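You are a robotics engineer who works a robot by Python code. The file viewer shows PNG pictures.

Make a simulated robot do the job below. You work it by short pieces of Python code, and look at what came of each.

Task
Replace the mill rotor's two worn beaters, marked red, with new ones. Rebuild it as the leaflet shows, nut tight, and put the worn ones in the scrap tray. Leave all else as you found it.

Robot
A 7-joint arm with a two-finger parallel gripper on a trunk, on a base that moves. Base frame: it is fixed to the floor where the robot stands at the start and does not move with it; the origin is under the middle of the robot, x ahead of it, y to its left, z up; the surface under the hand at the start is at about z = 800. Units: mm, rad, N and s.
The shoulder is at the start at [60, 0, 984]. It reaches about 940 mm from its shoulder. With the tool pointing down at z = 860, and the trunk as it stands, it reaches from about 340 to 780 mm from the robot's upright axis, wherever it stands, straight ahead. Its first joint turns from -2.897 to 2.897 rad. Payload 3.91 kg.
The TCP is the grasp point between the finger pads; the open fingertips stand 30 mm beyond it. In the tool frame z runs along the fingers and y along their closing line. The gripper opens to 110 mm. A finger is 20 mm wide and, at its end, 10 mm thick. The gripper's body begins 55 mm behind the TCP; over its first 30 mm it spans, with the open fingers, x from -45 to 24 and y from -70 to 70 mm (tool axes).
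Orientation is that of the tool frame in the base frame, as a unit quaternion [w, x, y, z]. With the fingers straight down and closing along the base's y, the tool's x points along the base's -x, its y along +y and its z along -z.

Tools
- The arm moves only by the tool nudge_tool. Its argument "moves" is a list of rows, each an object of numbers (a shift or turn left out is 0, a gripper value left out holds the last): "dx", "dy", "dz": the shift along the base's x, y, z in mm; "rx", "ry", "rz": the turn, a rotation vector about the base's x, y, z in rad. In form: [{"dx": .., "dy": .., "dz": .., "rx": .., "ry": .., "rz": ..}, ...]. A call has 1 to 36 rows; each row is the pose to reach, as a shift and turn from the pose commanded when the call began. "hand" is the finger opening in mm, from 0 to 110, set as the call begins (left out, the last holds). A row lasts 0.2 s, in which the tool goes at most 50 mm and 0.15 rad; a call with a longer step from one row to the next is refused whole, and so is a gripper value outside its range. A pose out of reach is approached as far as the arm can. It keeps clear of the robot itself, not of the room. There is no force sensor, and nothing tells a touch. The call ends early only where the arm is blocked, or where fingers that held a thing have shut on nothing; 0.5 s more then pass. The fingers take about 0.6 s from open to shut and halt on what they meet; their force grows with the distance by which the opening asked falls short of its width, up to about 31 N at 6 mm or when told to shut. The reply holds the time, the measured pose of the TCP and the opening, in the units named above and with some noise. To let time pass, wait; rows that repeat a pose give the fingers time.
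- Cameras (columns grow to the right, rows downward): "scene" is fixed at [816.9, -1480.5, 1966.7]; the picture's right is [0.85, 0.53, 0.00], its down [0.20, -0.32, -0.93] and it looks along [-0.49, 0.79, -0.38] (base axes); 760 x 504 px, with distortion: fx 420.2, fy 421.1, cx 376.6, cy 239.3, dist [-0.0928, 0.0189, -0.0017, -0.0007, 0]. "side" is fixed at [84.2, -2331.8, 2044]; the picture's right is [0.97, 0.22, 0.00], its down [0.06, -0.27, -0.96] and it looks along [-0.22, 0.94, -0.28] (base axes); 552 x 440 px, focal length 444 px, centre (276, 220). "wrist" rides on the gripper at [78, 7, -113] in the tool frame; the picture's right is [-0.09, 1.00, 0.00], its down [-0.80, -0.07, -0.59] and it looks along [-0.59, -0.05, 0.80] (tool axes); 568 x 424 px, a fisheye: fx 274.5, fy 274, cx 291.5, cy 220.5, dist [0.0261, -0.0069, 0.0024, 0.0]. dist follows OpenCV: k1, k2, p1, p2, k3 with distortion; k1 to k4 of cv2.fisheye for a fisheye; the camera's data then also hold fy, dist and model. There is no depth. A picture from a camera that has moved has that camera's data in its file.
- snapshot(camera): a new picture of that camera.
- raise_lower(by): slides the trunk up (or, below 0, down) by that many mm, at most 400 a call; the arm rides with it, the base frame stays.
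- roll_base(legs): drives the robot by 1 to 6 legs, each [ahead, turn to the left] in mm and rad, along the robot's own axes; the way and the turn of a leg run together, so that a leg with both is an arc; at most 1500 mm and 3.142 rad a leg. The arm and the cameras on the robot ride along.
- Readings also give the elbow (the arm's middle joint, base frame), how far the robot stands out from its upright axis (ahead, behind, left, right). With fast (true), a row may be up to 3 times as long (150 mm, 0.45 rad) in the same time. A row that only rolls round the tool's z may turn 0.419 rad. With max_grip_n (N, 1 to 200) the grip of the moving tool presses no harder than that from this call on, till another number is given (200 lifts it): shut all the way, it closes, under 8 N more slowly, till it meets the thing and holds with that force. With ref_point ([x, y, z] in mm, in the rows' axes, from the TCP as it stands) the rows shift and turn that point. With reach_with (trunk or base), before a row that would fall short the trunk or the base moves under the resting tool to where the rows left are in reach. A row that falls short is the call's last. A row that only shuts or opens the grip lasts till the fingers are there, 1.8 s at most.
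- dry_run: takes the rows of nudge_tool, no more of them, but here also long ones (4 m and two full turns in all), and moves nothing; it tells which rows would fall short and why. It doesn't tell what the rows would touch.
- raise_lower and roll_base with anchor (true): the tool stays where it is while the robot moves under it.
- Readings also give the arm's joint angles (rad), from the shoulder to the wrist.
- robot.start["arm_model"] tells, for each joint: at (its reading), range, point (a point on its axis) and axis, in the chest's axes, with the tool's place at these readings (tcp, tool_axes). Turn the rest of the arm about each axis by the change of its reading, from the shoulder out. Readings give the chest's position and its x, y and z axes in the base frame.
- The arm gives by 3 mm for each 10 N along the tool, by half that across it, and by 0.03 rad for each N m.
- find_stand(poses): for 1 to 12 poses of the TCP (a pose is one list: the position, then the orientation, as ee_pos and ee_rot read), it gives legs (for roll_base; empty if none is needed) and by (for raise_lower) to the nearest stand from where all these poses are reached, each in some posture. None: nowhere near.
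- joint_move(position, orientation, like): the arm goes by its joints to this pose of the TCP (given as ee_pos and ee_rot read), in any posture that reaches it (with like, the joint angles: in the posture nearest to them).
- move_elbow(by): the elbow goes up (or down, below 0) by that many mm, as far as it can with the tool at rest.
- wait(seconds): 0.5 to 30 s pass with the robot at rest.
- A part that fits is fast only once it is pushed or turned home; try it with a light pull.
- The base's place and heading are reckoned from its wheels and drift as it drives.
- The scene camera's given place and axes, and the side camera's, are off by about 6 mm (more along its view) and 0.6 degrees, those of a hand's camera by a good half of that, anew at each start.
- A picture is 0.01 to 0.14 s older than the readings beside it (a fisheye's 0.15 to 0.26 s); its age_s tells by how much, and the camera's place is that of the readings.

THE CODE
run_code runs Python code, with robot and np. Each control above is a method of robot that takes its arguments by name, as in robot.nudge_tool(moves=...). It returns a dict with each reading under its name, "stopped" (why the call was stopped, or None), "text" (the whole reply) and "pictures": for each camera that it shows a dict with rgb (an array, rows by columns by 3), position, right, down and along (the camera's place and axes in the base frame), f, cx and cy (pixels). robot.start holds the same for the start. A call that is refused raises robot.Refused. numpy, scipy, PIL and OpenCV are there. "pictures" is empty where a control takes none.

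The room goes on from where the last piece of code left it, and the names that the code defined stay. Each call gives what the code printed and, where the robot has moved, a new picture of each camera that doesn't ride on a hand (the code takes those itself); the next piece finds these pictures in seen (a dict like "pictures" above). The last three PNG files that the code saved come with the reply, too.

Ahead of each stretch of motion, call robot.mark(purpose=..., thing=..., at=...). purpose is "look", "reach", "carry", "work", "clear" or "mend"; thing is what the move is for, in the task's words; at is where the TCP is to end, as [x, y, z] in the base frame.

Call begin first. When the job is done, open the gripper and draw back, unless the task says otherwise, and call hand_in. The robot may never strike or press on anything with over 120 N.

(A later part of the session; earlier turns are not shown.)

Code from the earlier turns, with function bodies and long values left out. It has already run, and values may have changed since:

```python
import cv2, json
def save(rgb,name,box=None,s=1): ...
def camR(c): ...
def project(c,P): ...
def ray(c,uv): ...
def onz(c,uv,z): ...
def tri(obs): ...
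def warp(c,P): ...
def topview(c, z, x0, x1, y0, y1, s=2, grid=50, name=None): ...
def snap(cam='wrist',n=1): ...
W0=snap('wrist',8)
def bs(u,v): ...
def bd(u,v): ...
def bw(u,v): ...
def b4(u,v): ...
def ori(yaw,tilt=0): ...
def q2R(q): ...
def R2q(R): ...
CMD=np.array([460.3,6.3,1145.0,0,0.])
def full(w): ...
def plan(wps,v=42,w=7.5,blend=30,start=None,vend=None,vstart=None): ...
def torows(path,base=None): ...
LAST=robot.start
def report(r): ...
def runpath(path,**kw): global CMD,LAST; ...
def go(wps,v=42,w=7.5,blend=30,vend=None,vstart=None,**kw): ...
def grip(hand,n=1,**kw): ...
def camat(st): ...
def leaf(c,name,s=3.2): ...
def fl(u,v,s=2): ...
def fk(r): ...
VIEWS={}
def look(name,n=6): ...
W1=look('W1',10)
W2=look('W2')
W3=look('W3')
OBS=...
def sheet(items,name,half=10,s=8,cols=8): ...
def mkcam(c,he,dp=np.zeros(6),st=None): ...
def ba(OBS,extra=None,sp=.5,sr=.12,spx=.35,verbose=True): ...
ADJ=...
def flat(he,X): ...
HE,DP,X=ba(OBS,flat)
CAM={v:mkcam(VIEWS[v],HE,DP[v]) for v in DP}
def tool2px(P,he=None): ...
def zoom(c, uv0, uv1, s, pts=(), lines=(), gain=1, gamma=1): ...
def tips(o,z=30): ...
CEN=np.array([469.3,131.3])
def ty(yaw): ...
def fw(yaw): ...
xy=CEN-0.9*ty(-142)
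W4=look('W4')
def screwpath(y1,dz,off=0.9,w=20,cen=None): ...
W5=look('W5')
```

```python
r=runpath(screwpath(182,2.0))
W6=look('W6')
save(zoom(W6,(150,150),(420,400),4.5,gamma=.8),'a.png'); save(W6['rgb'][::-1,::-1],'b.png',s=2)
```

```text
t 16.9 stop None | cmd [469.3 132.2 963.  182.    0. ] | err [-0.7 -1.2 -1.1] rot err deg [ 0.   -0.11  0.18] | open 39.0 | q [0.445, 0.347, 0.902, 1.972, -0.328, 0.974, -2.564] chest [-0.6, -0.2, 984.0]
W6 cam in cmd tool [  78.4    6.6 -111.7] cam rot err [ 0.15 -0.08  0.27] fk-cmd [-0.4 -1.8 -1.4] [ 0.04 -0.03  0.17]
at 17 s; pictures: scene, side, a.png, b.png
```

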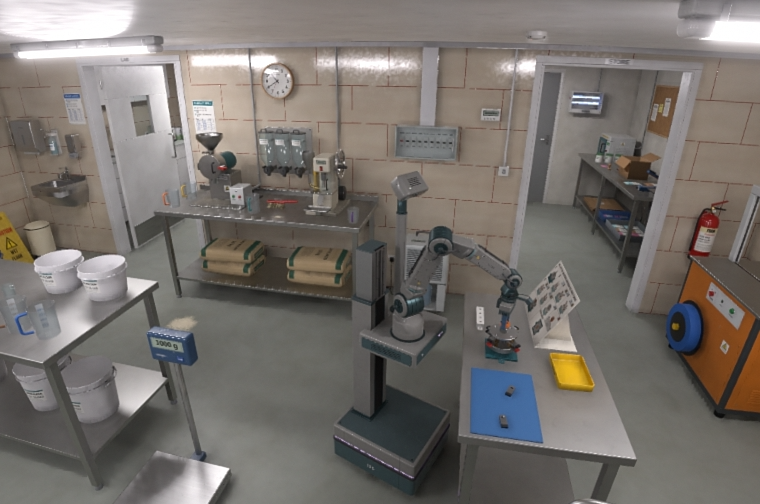

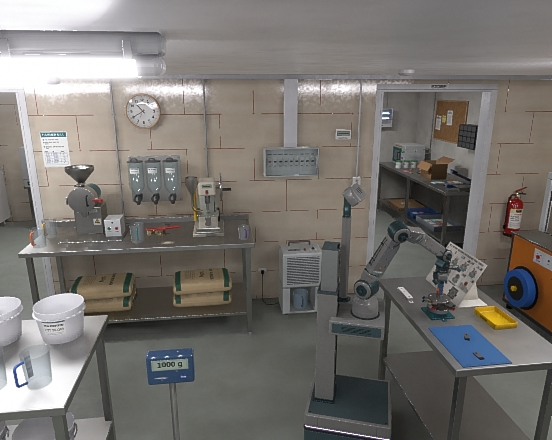

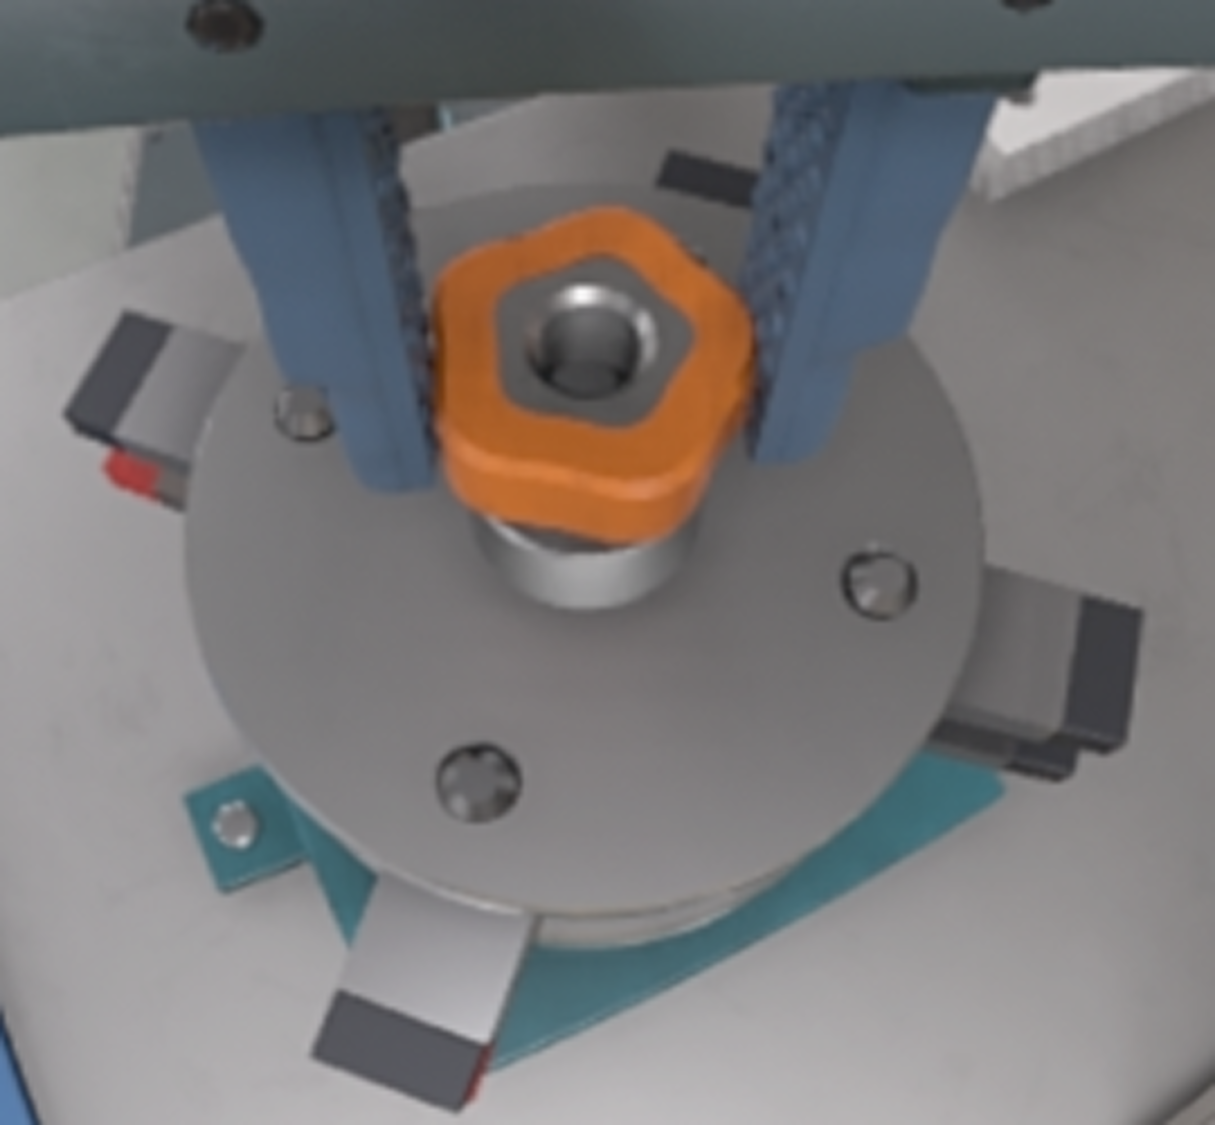

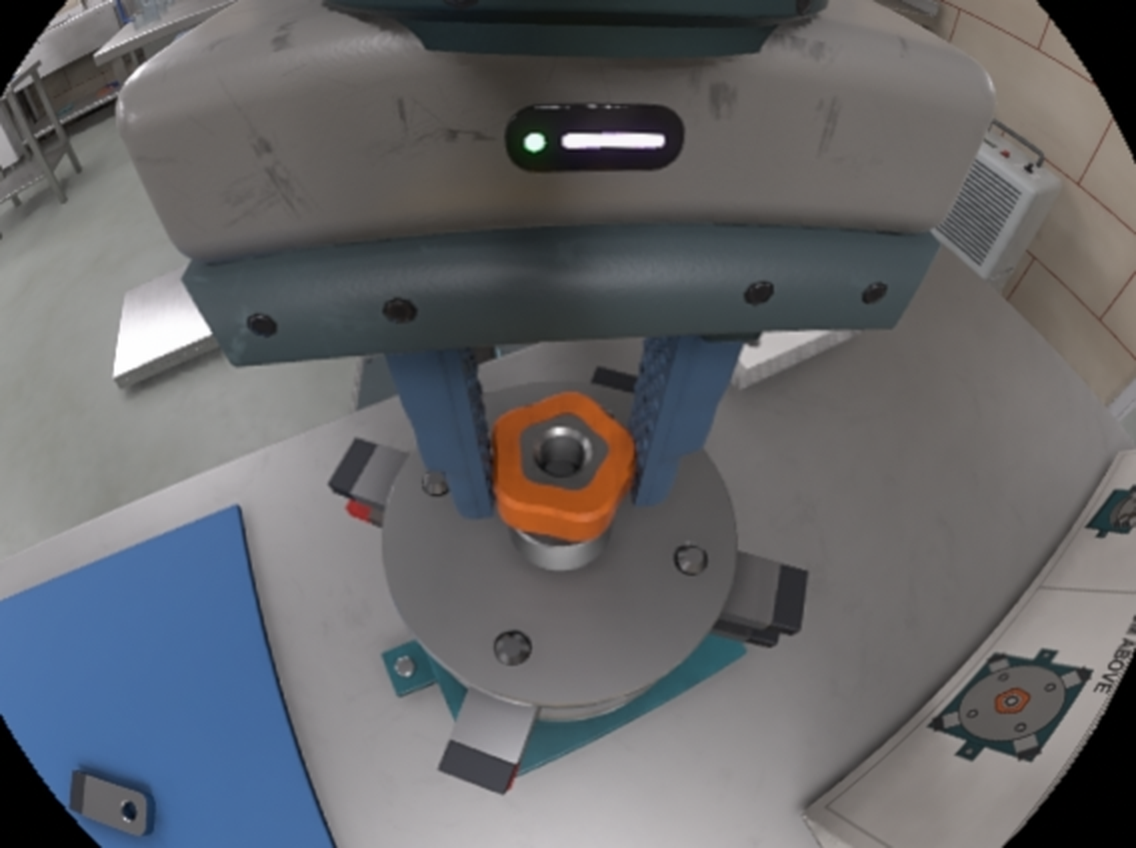

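```python
def windback(y0,z,off,hand=54):
    xy=CEN-off*ty(y0)
    p=plan([[*xy,z,y0]],w=23)
    return runpath([CMD.copy()]+list(p),hand=hand)
OFF=-0.9; ZN=961.6
robot.mark(purpose='work',thing='nut',at=[469.3,131.3,965])
windback(-142,ZN,OFF); grip(0)
runpath(screwpath(182,3.6,OFF,w=22))
W7=look('W7')
save(zoom(W7,(150,150),(420,400),4.5,gamma=.8),'a.png')
```

```text
t 21.1 stop None | cmd [ 469.9  130.6  961.6 -142.     0. ] | err [0.3 0.1 0.5] rot err deg [-0.04  0.11 -0.19] | open 54.4 | q [-0.382, 0.241, -0.086, 1.965, 0.024, 0.937, 2.765] chest [-0.5, 0.0, 984.0]
t 22.1 stop None | cmd [ 469.9  130.6  961.6 -142.     0. ] | err [-0.7  1.1  0. ] rot err deg [-0.07  0.22 -0.08] | open 39.1 | q [-0.382, 0.241, -0.084, 1.967, 0.026, 0.939, 2.763] chest [-0.7, 0.1, 984.0]
t 25.9 stop None | cmd [469.3 130.4 965.2 182.    0. ] | err [ 1.   0.2 -1.8] rot err deg [0.11 0.   0.52] | open 39.1 | q [0.435, 0.34, 0.887, 1.967, -0.312, 0.979, -2.583] chest [-0.1, 0.3, 983.6]
W7 cam in cmd tool [  79.7    6.3 -111.8] cam rot err [0.26 0.15 0.54] fk-cmd [ 0.   1.  -2.1] [0.15 0.17 0.47]
at 26 s; pictures: scene, side, a.png
```

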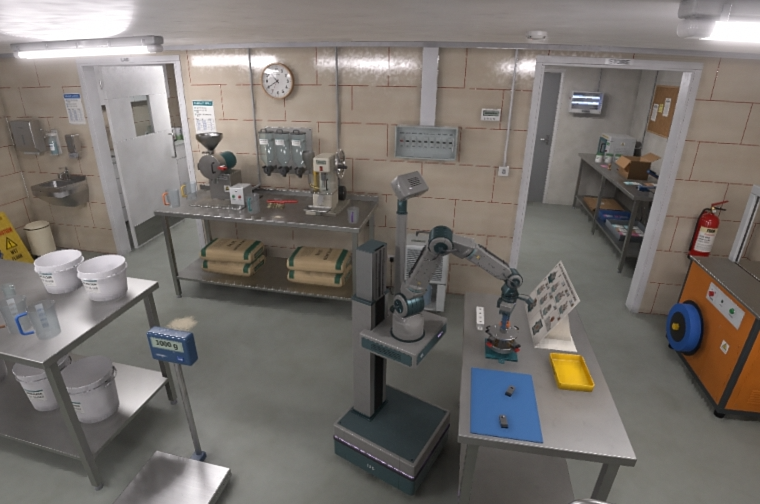

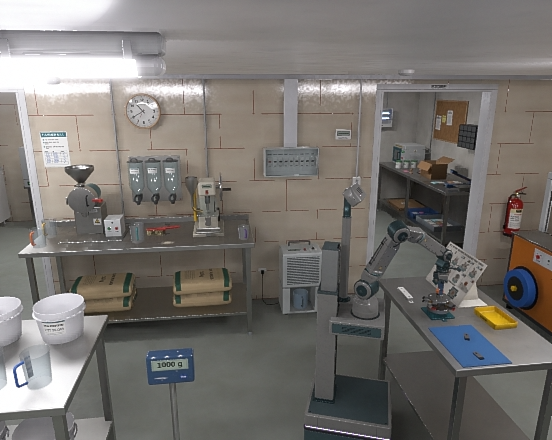

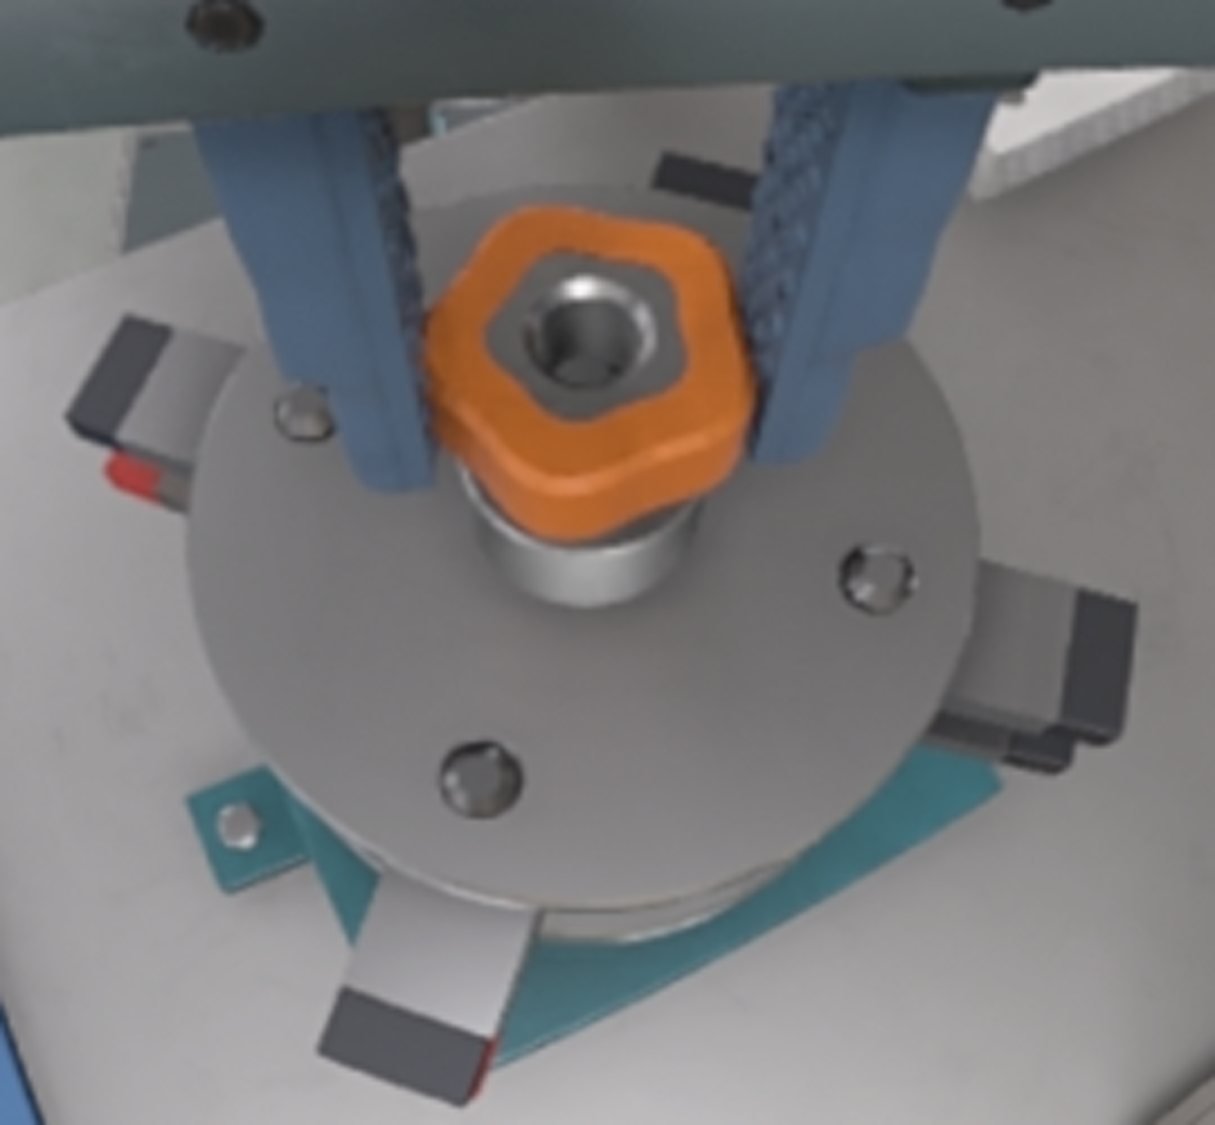

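```python
OFF=0.6; ZN=963.2
windback(-142,ZN,OFF); grip(0)
runpath(screwpath(182,3.6,OFF,w=22))
W8=look('W8')
save(zoom(W8,(150,150),(420,400),4.5,gamma=.8),'a.png')
```

```text
t 30.2 stop None | cmd [ 468.9  131.8  963.2 -142.     0. ] | err [ 0.5 -1.6  0.2] rot err deg [ 0.07  0.15 -0.19] | open 54.0 | q [-0.379, 0.234, -0.08, 1.967, 0.026, 0.942, 2.768] chest [-0.5, -0.1, 983.6]
t 31.1 stop None | cmd [ 468.9  131.8  963.2 -142.     0. ] | err [ 0.7 -1.8  0.1] rot err deg [ 0.18  0.18 -0.08] | open 39.0 | q [-0.377, 0.236, -0.08, 1.967, 0.026, 0.942, 2.765] chest [-0.5, -0.1, 983.6]
t 34.9 stop None | cmd [469.3 131.9 966.8 182.    0. ] | err [-1.5 -0.2 -0.9] rot err deg [0.11 0.   0.18] | open 39.0 | q [0.433, 0.332, 0.883, 1.967, -0.305, 0.981, -2.585] chest [0.1, 0.6, 983.7]
W8 cam in cmd tool [  78.5    6.9 -111.6] cam rot err [ 0.18 -0.04  0.23] fk-cmd [-0.3 -0.6 -1.3] [0.12 0.06 0.21]
at 35 s; pictures: scene, side, a.png
```

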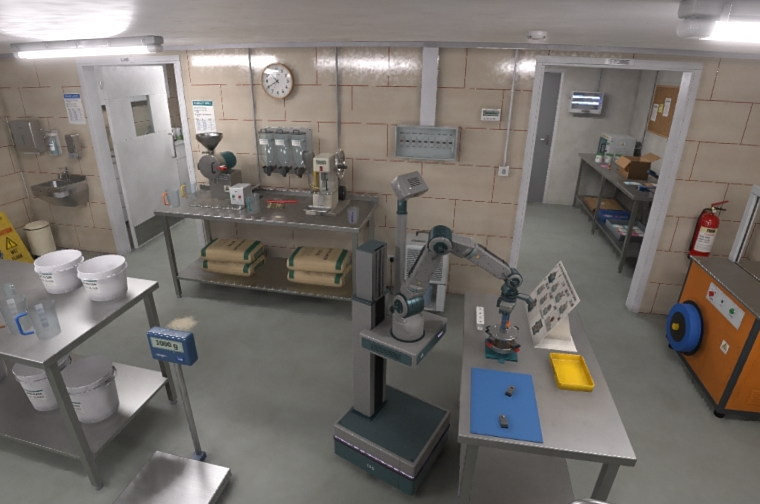

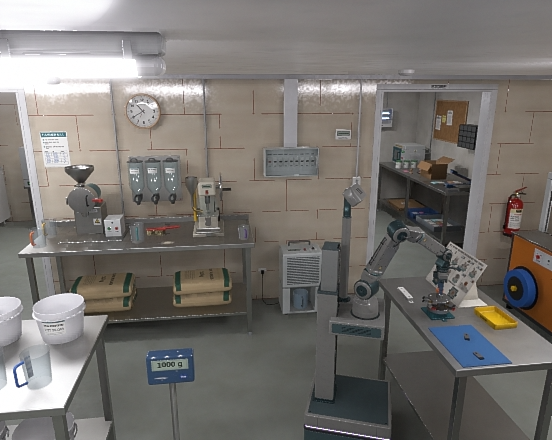

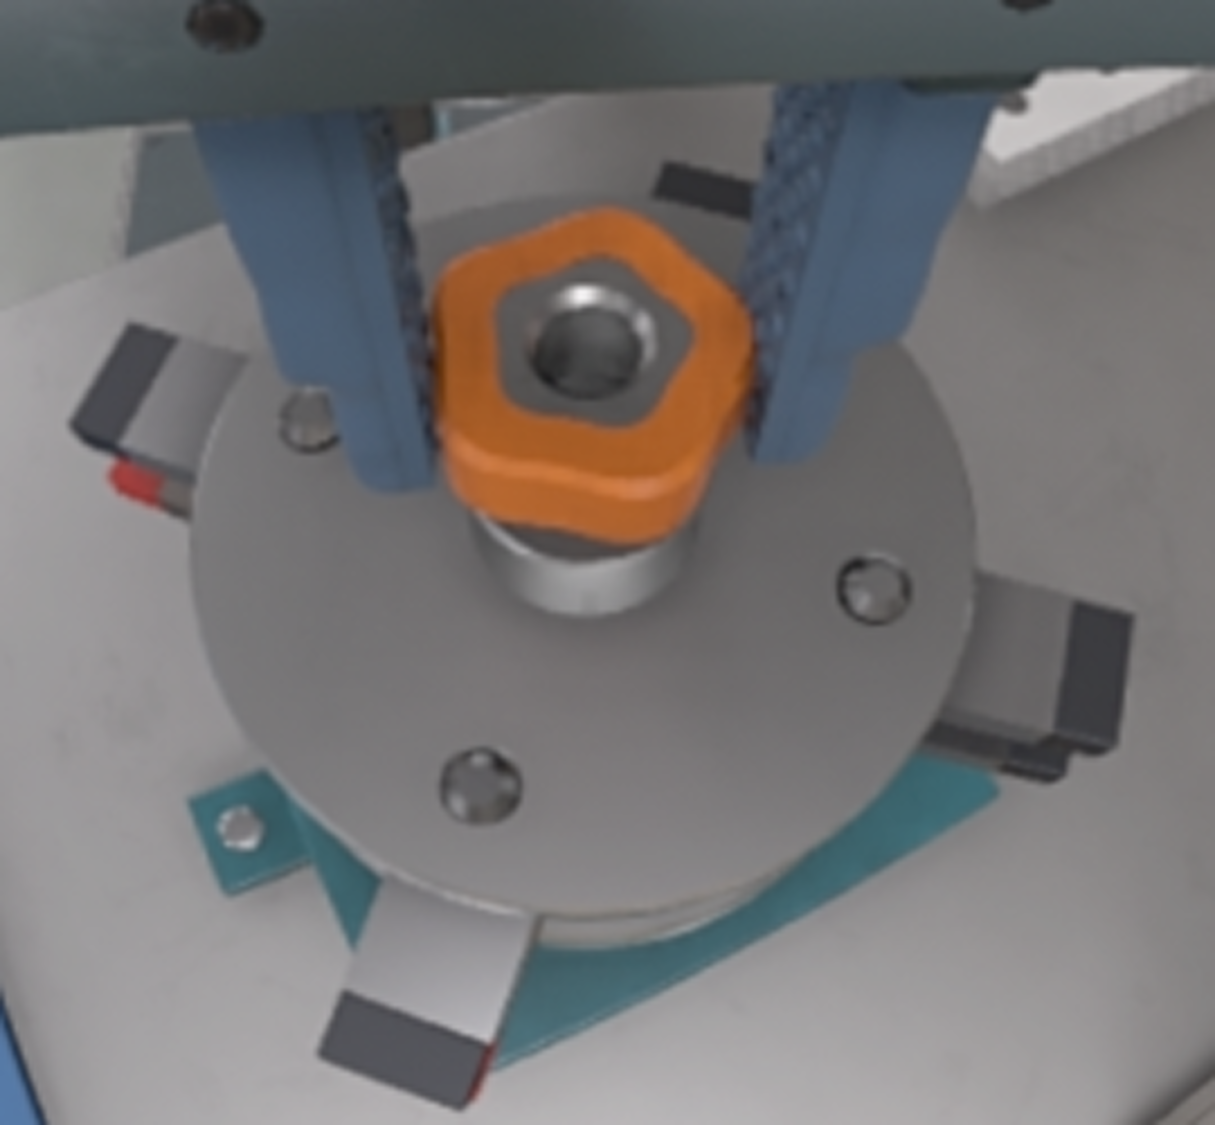

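```python
r=go([[CMD[0],CMD[1],CMD[2]+2.5,182]],v=5)
W9=look('W9')
save(zoom(W9,(150,150),(420,400),4.5,gamma=.8),'a.png')
```

```text
t 35.4 stop None | cmd [469.3 131.9 969.3 182.    0. ] | err [-1.5 -0.3 -3.4] rot err deg [0.11 0.   0.18] | open 39.0 | q [0.433, 0.332, 0.883, 1.967, -0.305, 0.983, -2.585] chest [0.3, 0.6, 983.6]
W9 cam in cmd tool [  78.6    6.9 -109. ] cam rot err [ 0.19 -0.02  0.21] fk-cmd [-0.5 -0.7 -4. ] [0.06 0.17 0.23]
at 35 s; pictures: scene, side, a.png
```

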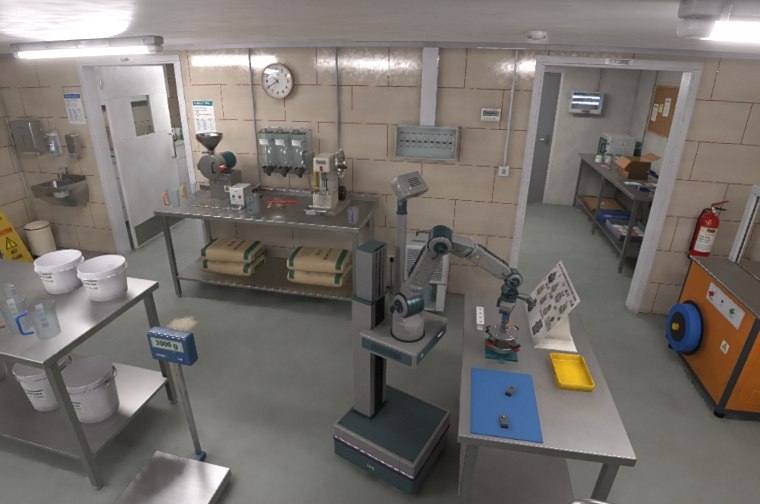

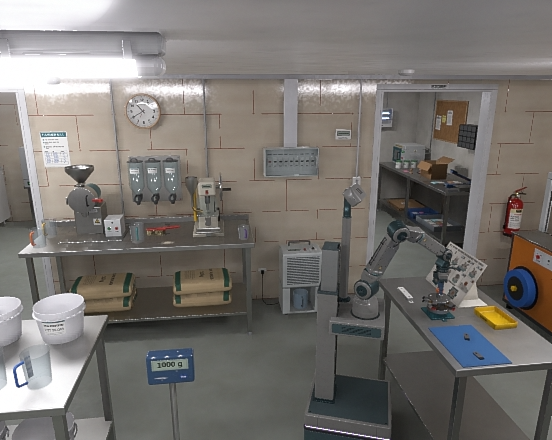

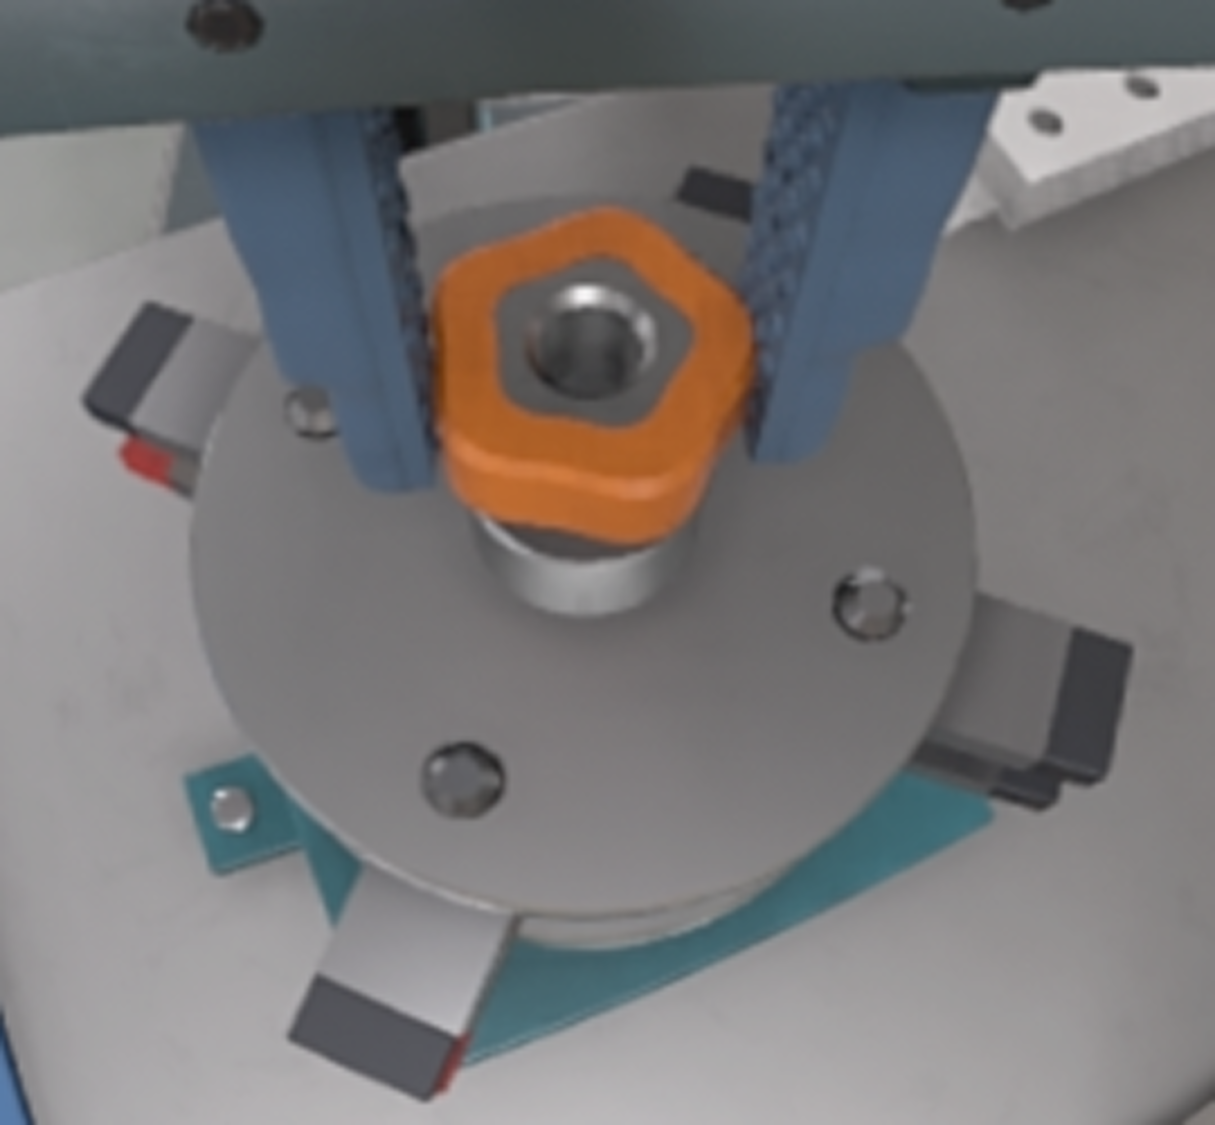

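```python
_look=look
def look(name,n=6,settle=True):
    global LAST
    if settle: LAST=robot.wait(seconds=0.5); report(LAST)
    return _look(name,n)
OFF=-0.6; ZN=965.2
p=plan([[*(CEN-OFF*ty(-142)),ZN,-142]],w=23,start=np.array([CMD[0],CMD[1],ZN,182,0]))
runpath([np.array([CMD[0],CMD[1],ZN,182,0])]+list(p),hand=54)
W10=look('W10')
grip(0)
runpath(screwpath(182,4.8,OFF,w=22))
W11=look('W11')
save(zoom(W11,(150,150),(420,400),4.5,gamma=.8),'a.png')
```

```text
t 39.4 stop None | cmd [ 469.7  130.8  965.2 -142.     0. ] | err [ 0.8 -1.2  0. ] rot err deg [ 0.07  0.15 -0.3 ] | open 53.8 | q [-0.375, 0.232, -0.08, 1.963, 0.026, 0.948, 2.765] chest [-0.1, 0.5, 983.7]
t 39.9 stop None | cmd [ 469.7  130.8  965.2 -142.     0. ] | err [ 0.6 -1.   0.2] rot err deg [ 0.    0.   -0.08] | open 53.8 | q [-0.375, 0.232, -0.079, 1.963, 0.026, 0.948, 2.761] chest [-0.2, 0.5, 983.7]
W10 cam in cmd tool [  79.1    7.4 -114.5] cam rot err [ 0.24  0.14 -0.  ] fk-cmd [ 0.  -0.2  1.1] [0.16 0.08 0.01]
t 40.5 stop None | cmd [ 469.7  130.8  965.2 -142.     0. ] | err [-0.5 -0.3 -0.4] rot err deg [0.29 0.22 0.07] | open 39.0 | q [-0.374, 0.232, -0.079, 1.963, 0.028, 0.948, 2.759] chest [-0.4, 0.8, 983.7]
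t 44.3 stop None | cmd [469.3 130.7 970.  182.    0. ] | err [ 0.9  0.3 -3.7] rot err deg [0.11 0.   0.18] | open 39.0 | q [0.426, 0.326, 0.869, 1.965, -0.293, 0.981, -2.595] chest [-0.2, -0.6, 984.4]
t 44.8 stop None | cmd [469.3 130.7 970.  182.    0. ] | err [ 0.9  0.3 -3.7] rot err deg [0.11 0.   0.18] | open 39.0 | q [0.426, 0.326, 0.869, 1.965, -0.293, 0.981, -2.597] chest [-0.2, -0.5, 984.4]
W11 cam in cmd tool [  78.7    6.4 -110.6] cam rot err [0.36 0.01 0.15] fk-cmd [-0.2 -1.2 -2.7] [0.24 0.07 0.15]
at 45 s; pictures: scene, side, a.png
```

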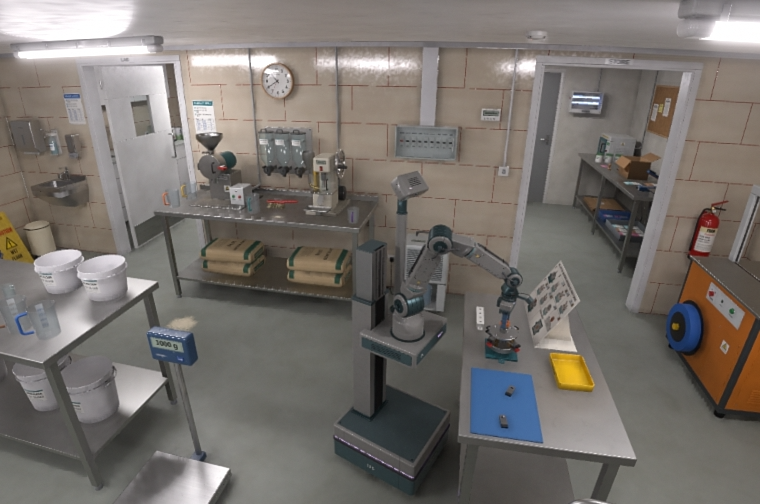

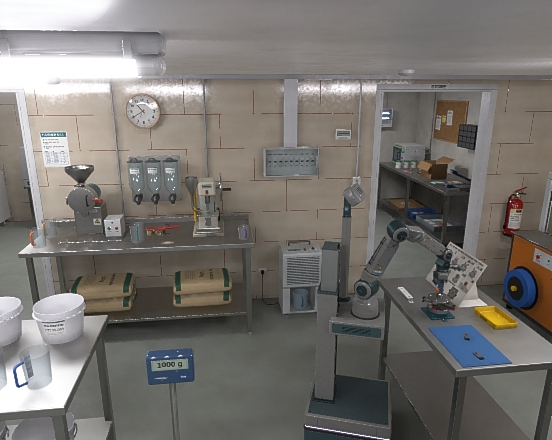

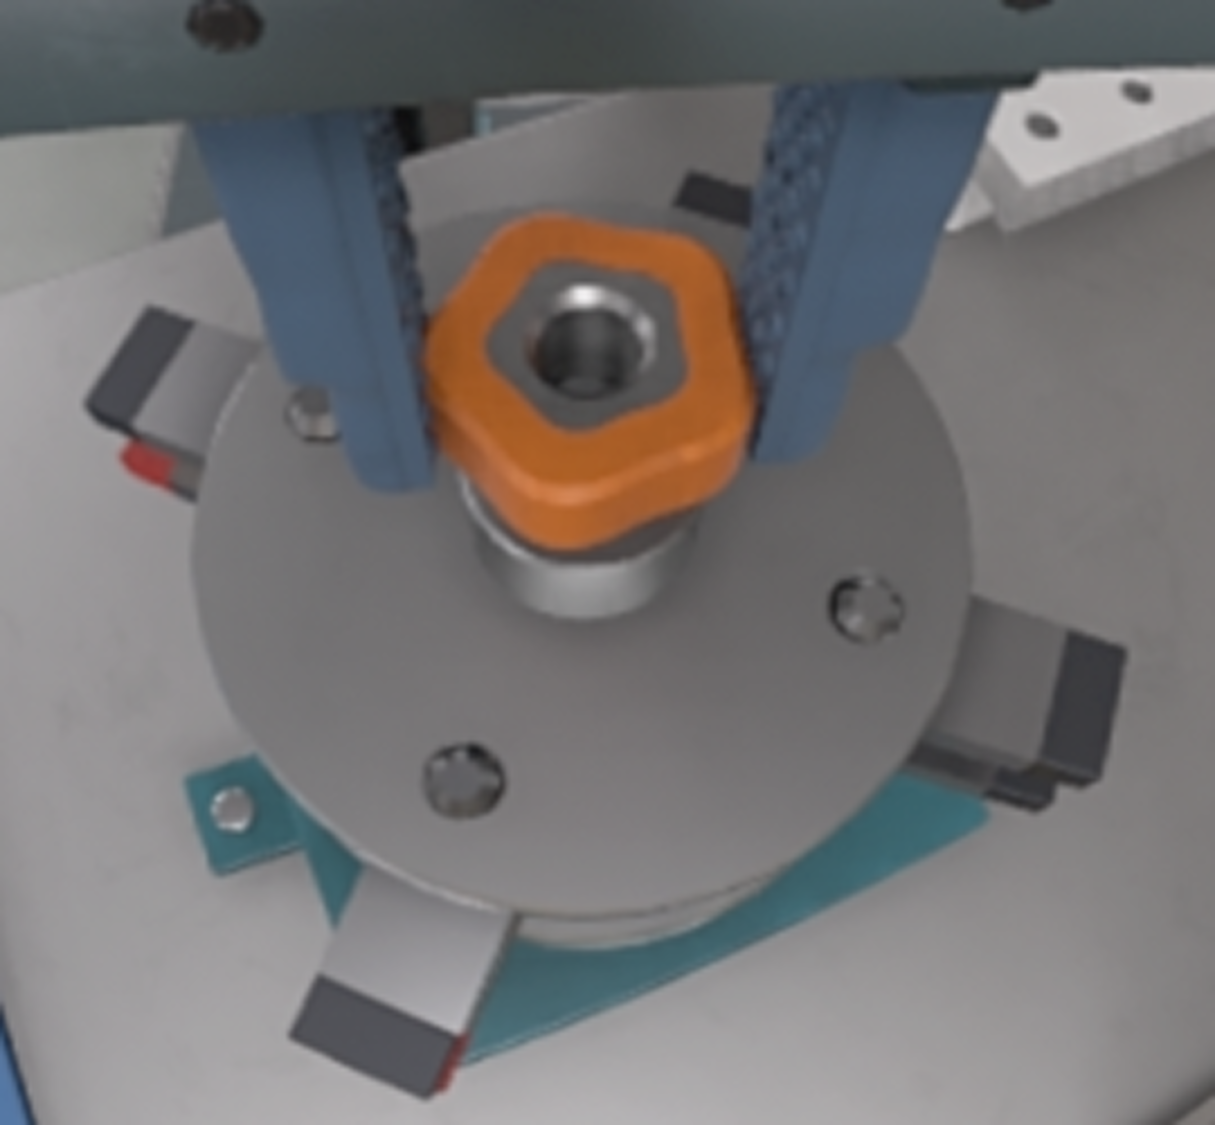

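```python
def unstroke(zn,off,pull=3.0):
    p=plan([[*(CEN-off*ty(-142)),zn,-142]],w=23,start=np.array([CMD[0],CMD[1],zn,CMD[3],0]))
    runpath([np.array([CMD[0],CMD[1],zn,CMD[3],0])]+list(p),hand=54)
    grip(0)
    runpath(screwpath(182,1.8+pull,off,w=22))
unstroke(967.0,0.6)
W12=look('W12',settle=False)
save(zoom(W12,(150,150),(420,400),4.5,gamma=.8),'a.png')
```

```text
t 48.7 stop None | cmd [ 468.9  131.8  967.  -142.     0. ] | err [ 1.3 -0.4 -1. ] rot err deg [ 0.11  0.04 -0.19] | open 54.3 | q [-0.379, 0.232, -0.079, 1.963, 0.026, 0.948, 2.768] chest [-0.5, -0.7, 984.4]
t 50.3 stop None | cmd [ 468.9  131.8  967.  -142.     0. ] | err [ 0.9 -1.3 -1.5] rot err deg [ 0.18  0.18 -0.19] | open 39.0 | q [-0.377, 0.23, -0.079, 1.965, 0.026, 0.948, 2.766] chest [-0.3, -0.8, 984.3]
t 54.2 stop None | cmd [469.3 131.9 971.8 182.    0. ] | err [ 0.9 -0.8 -0.3] rot err deg [-0.    0.11 -0.05] | open 39.0 | q [0.401, 0.311, 0.841, 1.955, -0.274, 0.993, -2.609] chest [0.4, -0.3, 983.7]
W12 cam in cmd tool [  78.6    7.5 -113.5] cam rot err [ 0.18 -0.1  -0.06] fk-cmd [ 0.6 -0.9  0.4] [0.08 0.03 0.01]
at 54 s; pictures: scene, side, a.png
```

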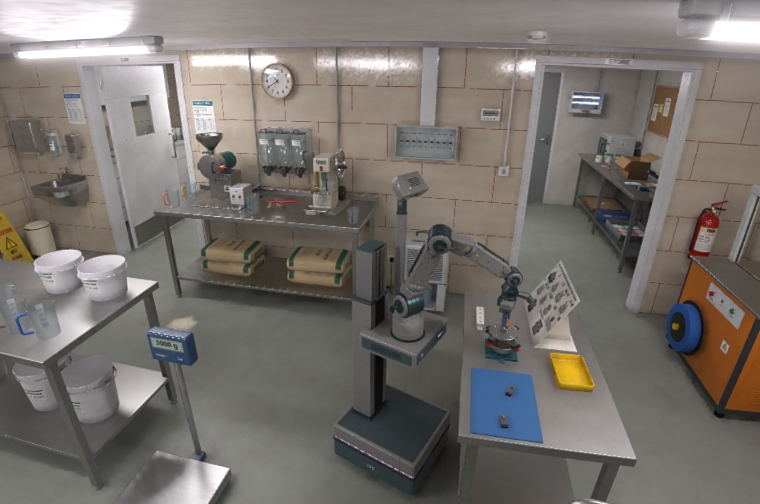

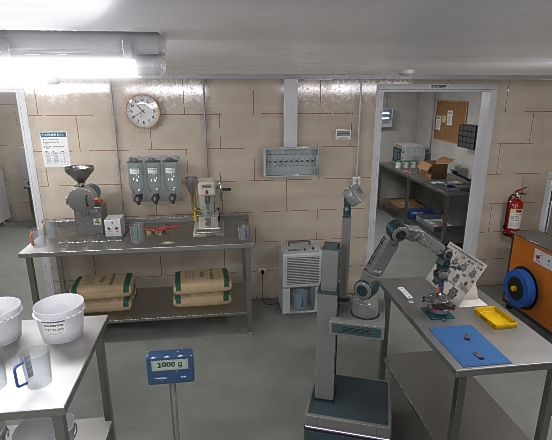

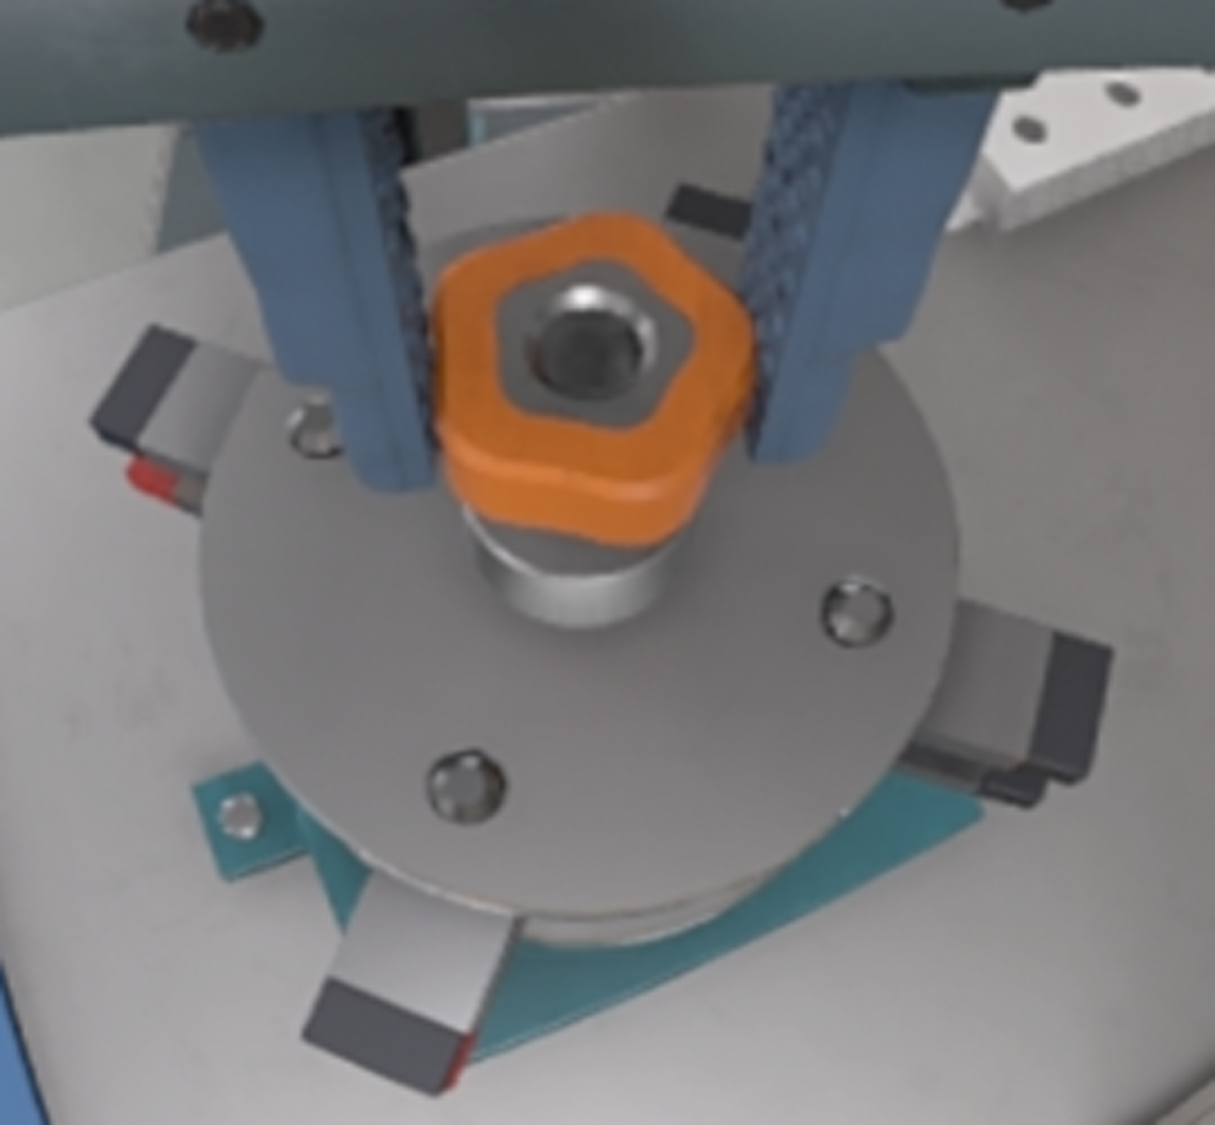

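```python
def zp(u,v,o=(150,150),s=4.5): return (567-((u+.5)/s-.5+o[0]),423-((v+.5)/s-.5+o[1]))
def circ(c,r,z,a0=0,a1=360):
    a=np.radians(np.linspace(a0,a1,73)); return np.stack([c[0]+r*np.cos(a),c[1]+r*np.sin(a),np.full_like(a,z)],1)
c=mkcam(W10,HE)
print(W10['cmd'])
im=zoom(W10,(170,170),(400,380),5.5,lines=[project(c,circ(CEN,65,903)),project(c,circ(CEN,17,903,-50,130)),project(c,circ(CEN,17,925,-50,130)),project(c,circ(CEN,21,933,-50,130))]+[project(c,circ(X[k],5.8,903)) for k in 'ABCD'],gamma=.8)
save(im,'a.png')
c=mkcam(W12,HE)
for z in(903,): print('hub foot',np.linalg.norm(onz(c,zp(578,627),z)[:2]-CEN))
for z in(920,923,926,929): print('hub top',z,np.linalg.norm(onz(c,zp(578,576),z)[:2]-CEN))
for z in(936,939,942,945): print('nut low',z,971.8-z,np.linalg.norm(onz(c,zp(630,547),z)[:2]-CEN))
for z in(955,958): print('nut up',z,971.8-z,np.linalg.norm(onz(c,zp(635,495),z)[:2]-CEN))
```

```text
[ 469.66939689  130.82719355  965.2        -142.            0.        ]
hub foot 17.46625643237364
hub top 920 15.522055127208548
hub top 923 16.673535995462668
hub top 926 17.825070838433493
hub top 929 18.976649830295386
nut low 936 35.799999999999955 18.54399536624057
nut low 939 32.799999999999955 19.671272397287876
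nut low 942 29.799999999999955 20.811739447733103
nut low 945 26.799999999999955 21.963341901432997
nut up 955 16.799999999999955 19.676427700503673
nut up 958 13.799999999999955 20.961213783591912
at 54 s; pictures: a.png
```

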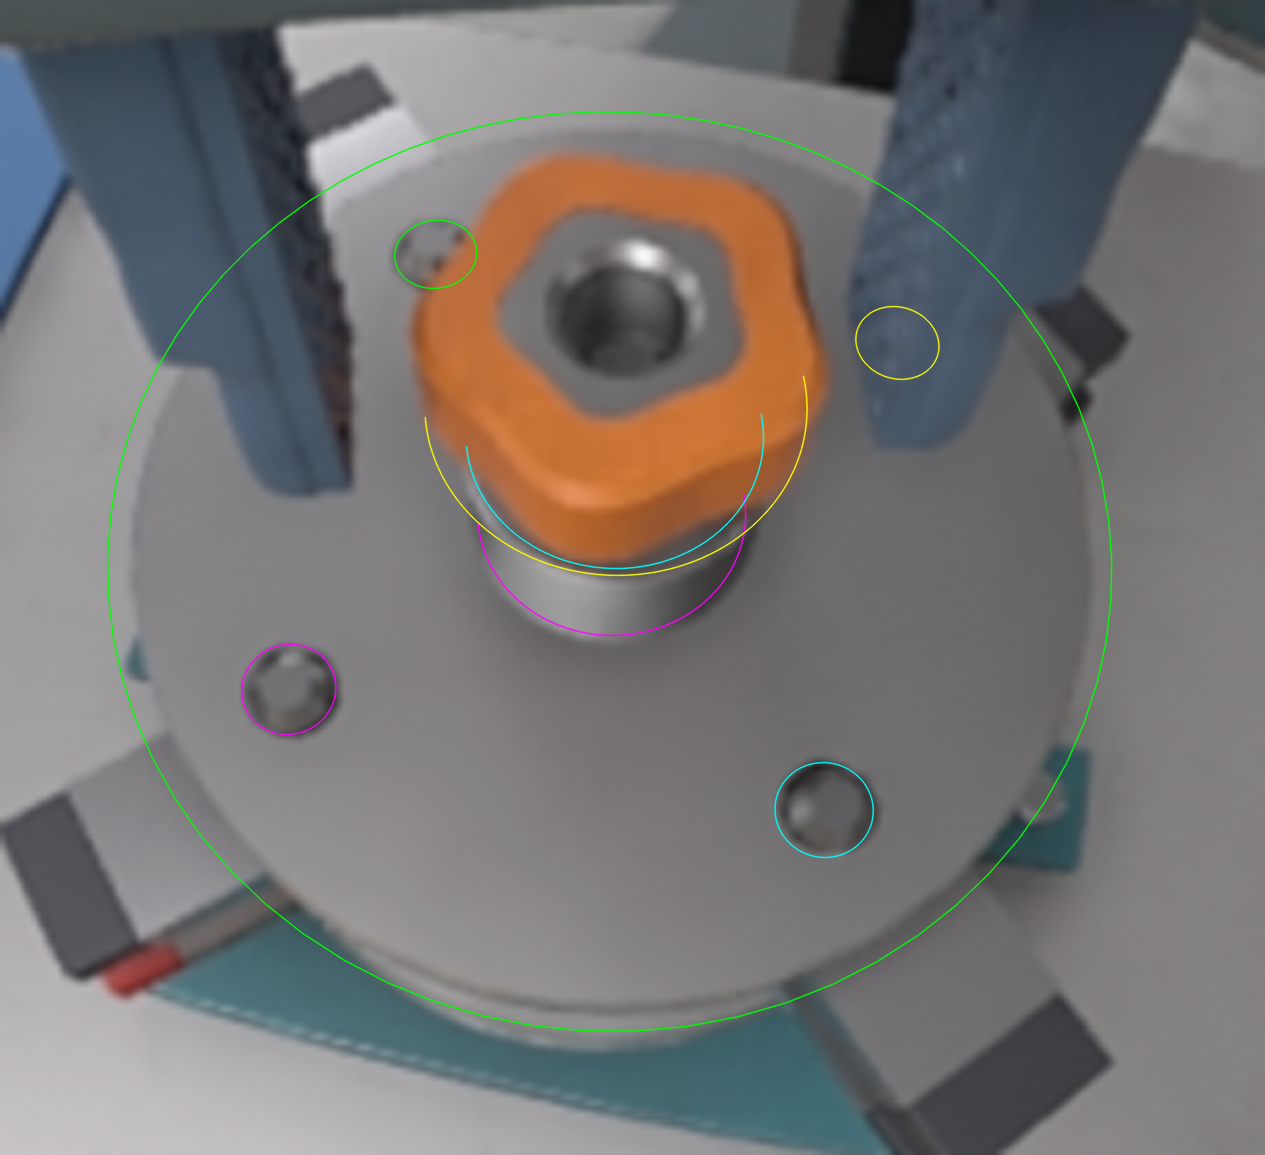

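```python
NUTP=np.array([660,-170.]); NUTY=100
wp=[[CMD[0],CMD[1],1000,182],[560,-10,985,143],[*NUTP,875,NUTY]]
p=plan(wp,w=8.4,blend=[18,80]); print(len(p)); print(robot.dry_run(moves=torows(p))['text'])
robot.mark(purpose='carry',thing='nut',at=[660,-170,838])
runpath(p)
W13=look('W13')
save(W13['rgb'][::-1,::-1],'a.png',s=2)
```

```text
13
every row is in reach
t 57.2 stop None | cmd [ 660. -170.  875.  100.    0.] | err [ 0.8 -0.1  0.6] rot err deg [-0.01  0.16  0.3 ] | open 39.0 | q [0.468, 0.829, 0.333, 1.278, -0.278, 1.082, -1.854] chest [0.4, -0.3, 983.7]
t 57.7 stop None | cmd [ 660. -170.  875.  100.    0.] | err [ 0.7 -0.3  0.6] rot err deg [-0.01  0.16  0.3 ] | open 39.0 | q [0.468, 0.829, 0.333, 1.278, -0.279, 1.08, -1.855] chest [0.6, -0.4, 983.7]
W13 cam in cmd tool [  77.4    5.7 -114.3] cam rot err [-0.06 -0.01  0.36] fk-cmd [ 0.4 -1.6  0.8] [-0.09  0.07  0.31]
at 58 s; pictures: scene, side, a.png
```

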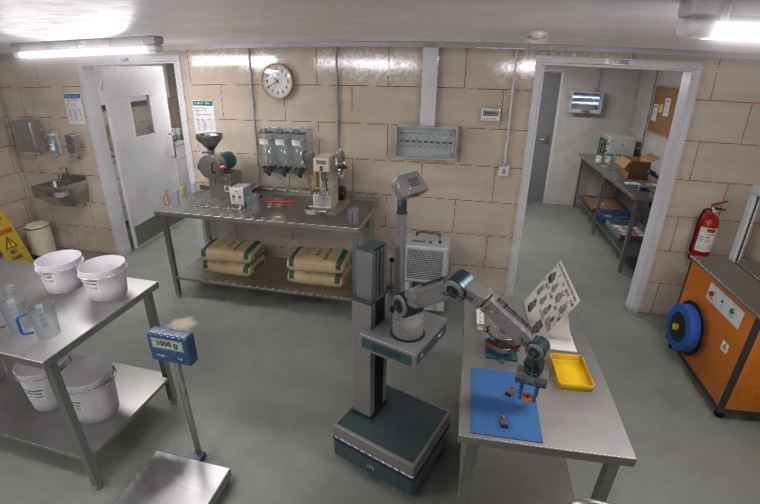

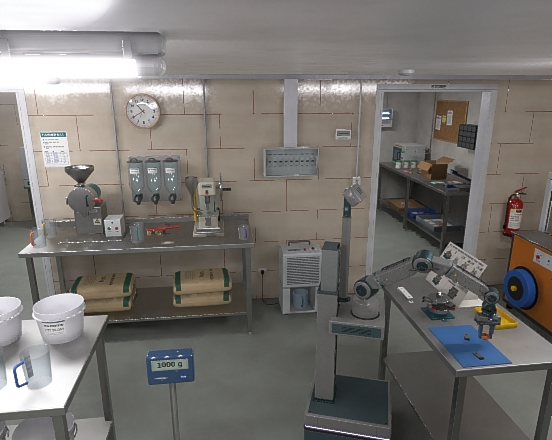

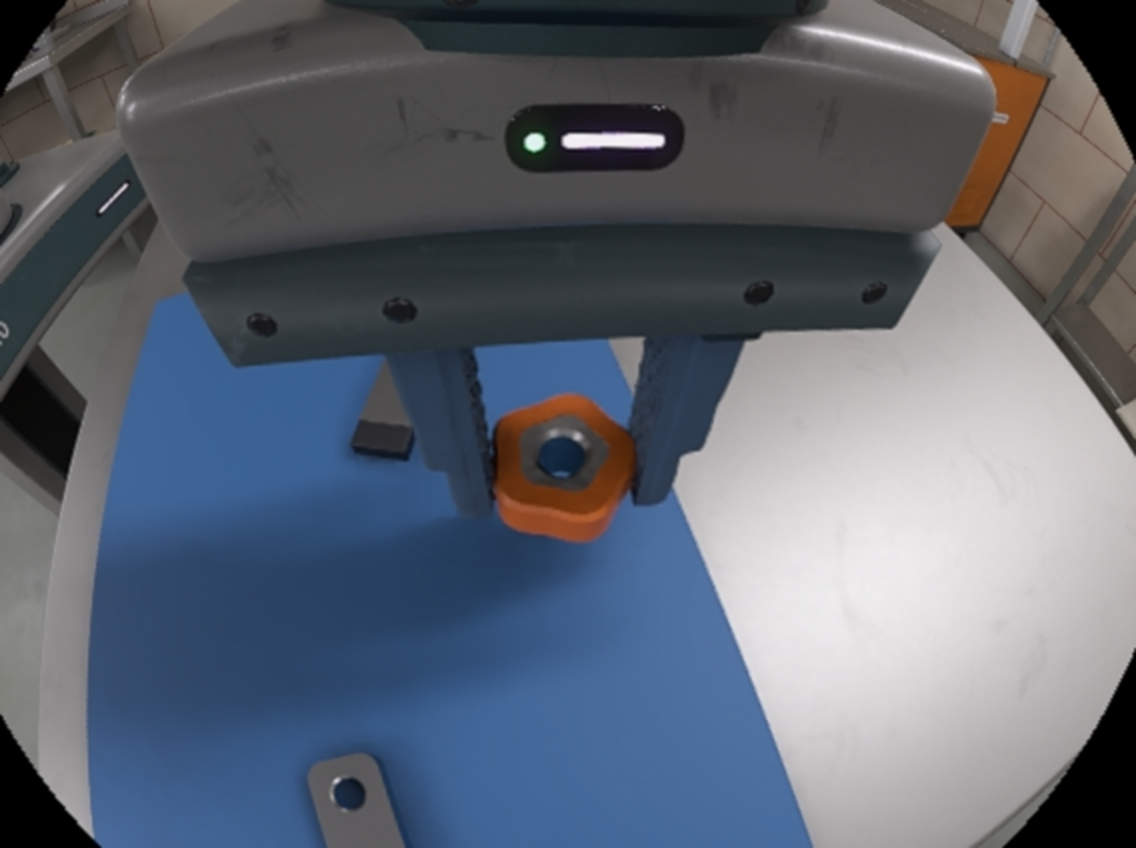

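```python
c13=mkcam(W13,HE); c0=mkcam(W0,HE); c11=mkcam(W11,HE,st=W11['cmd']-[0,0,3,0,0]); c10=mkcam(W10,HE)
print('n2',tri([(c13,fl(348,792)),(c0,OBS['W0']['n2'])]))
print('mat1',tri([(c13,fl(158,300)),(c0,OBS['W0']['mat1'])]))
for z in(800,803,806,809):
    a=onz(c0,OBS['W0']['mat1'],z); b=onz(c0,OBS['W0']['mat3'],z); d=onz(c0,OBS['W0']['mat2'],z)
    e1=(d-a)/np.linalg.norm(d-a)
    print(z,'mat size',np.linalg.norm(d-a).round(1),np.linalg.norm(b-a).round(1),[round((onz(c13,fl(*uv),z)-a)@e1,1) for uv in[(89,680),(95,840),(738,640),(811,840)]])
save(W11['rgb'][::-1,::-1],'a.png',s=2); save(W10['rgb'][::-1,::-1],'b.png',s=2)
save(np.hstack([zoom(W13,(140,360),(220,424),8,gamma=.7),zoom(W13,(150,175),(230,239),8,gamma=.6)]),'c.png')
```

```text
n2 (array([ 603.12886942, -269.98317288,  812.53976383]), [array([ 1. , -0.9]), array([0.4, 0.1])])
mat1 (array([400.86213137, -52.57604667, 803.75226089]), [array([ 1. , -0.5]), array([0.8, 0.4])])
800 mat size 250.1 363.2 [np.float64(-0.3), np.float64(-0.5), np.float64(253.3), np.float64(252.6)]
803 mat size 248.5 360.8 [np.float64(2.6), np.float64(2.3), np.float64(252.1), np.float64(251.5)]
806 mat size 246.8 358.4 [np.float64(5.4), np.float64(5.1), np.float64(250.9), np.float64(250.3)]
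809 mat size 245.2 356.1 [np.float64(8.2), np.float64(8.0), np.float64(249.7), np.float64(249.1)]
at 58 s; pictures: a.png, b.png, c.png
```

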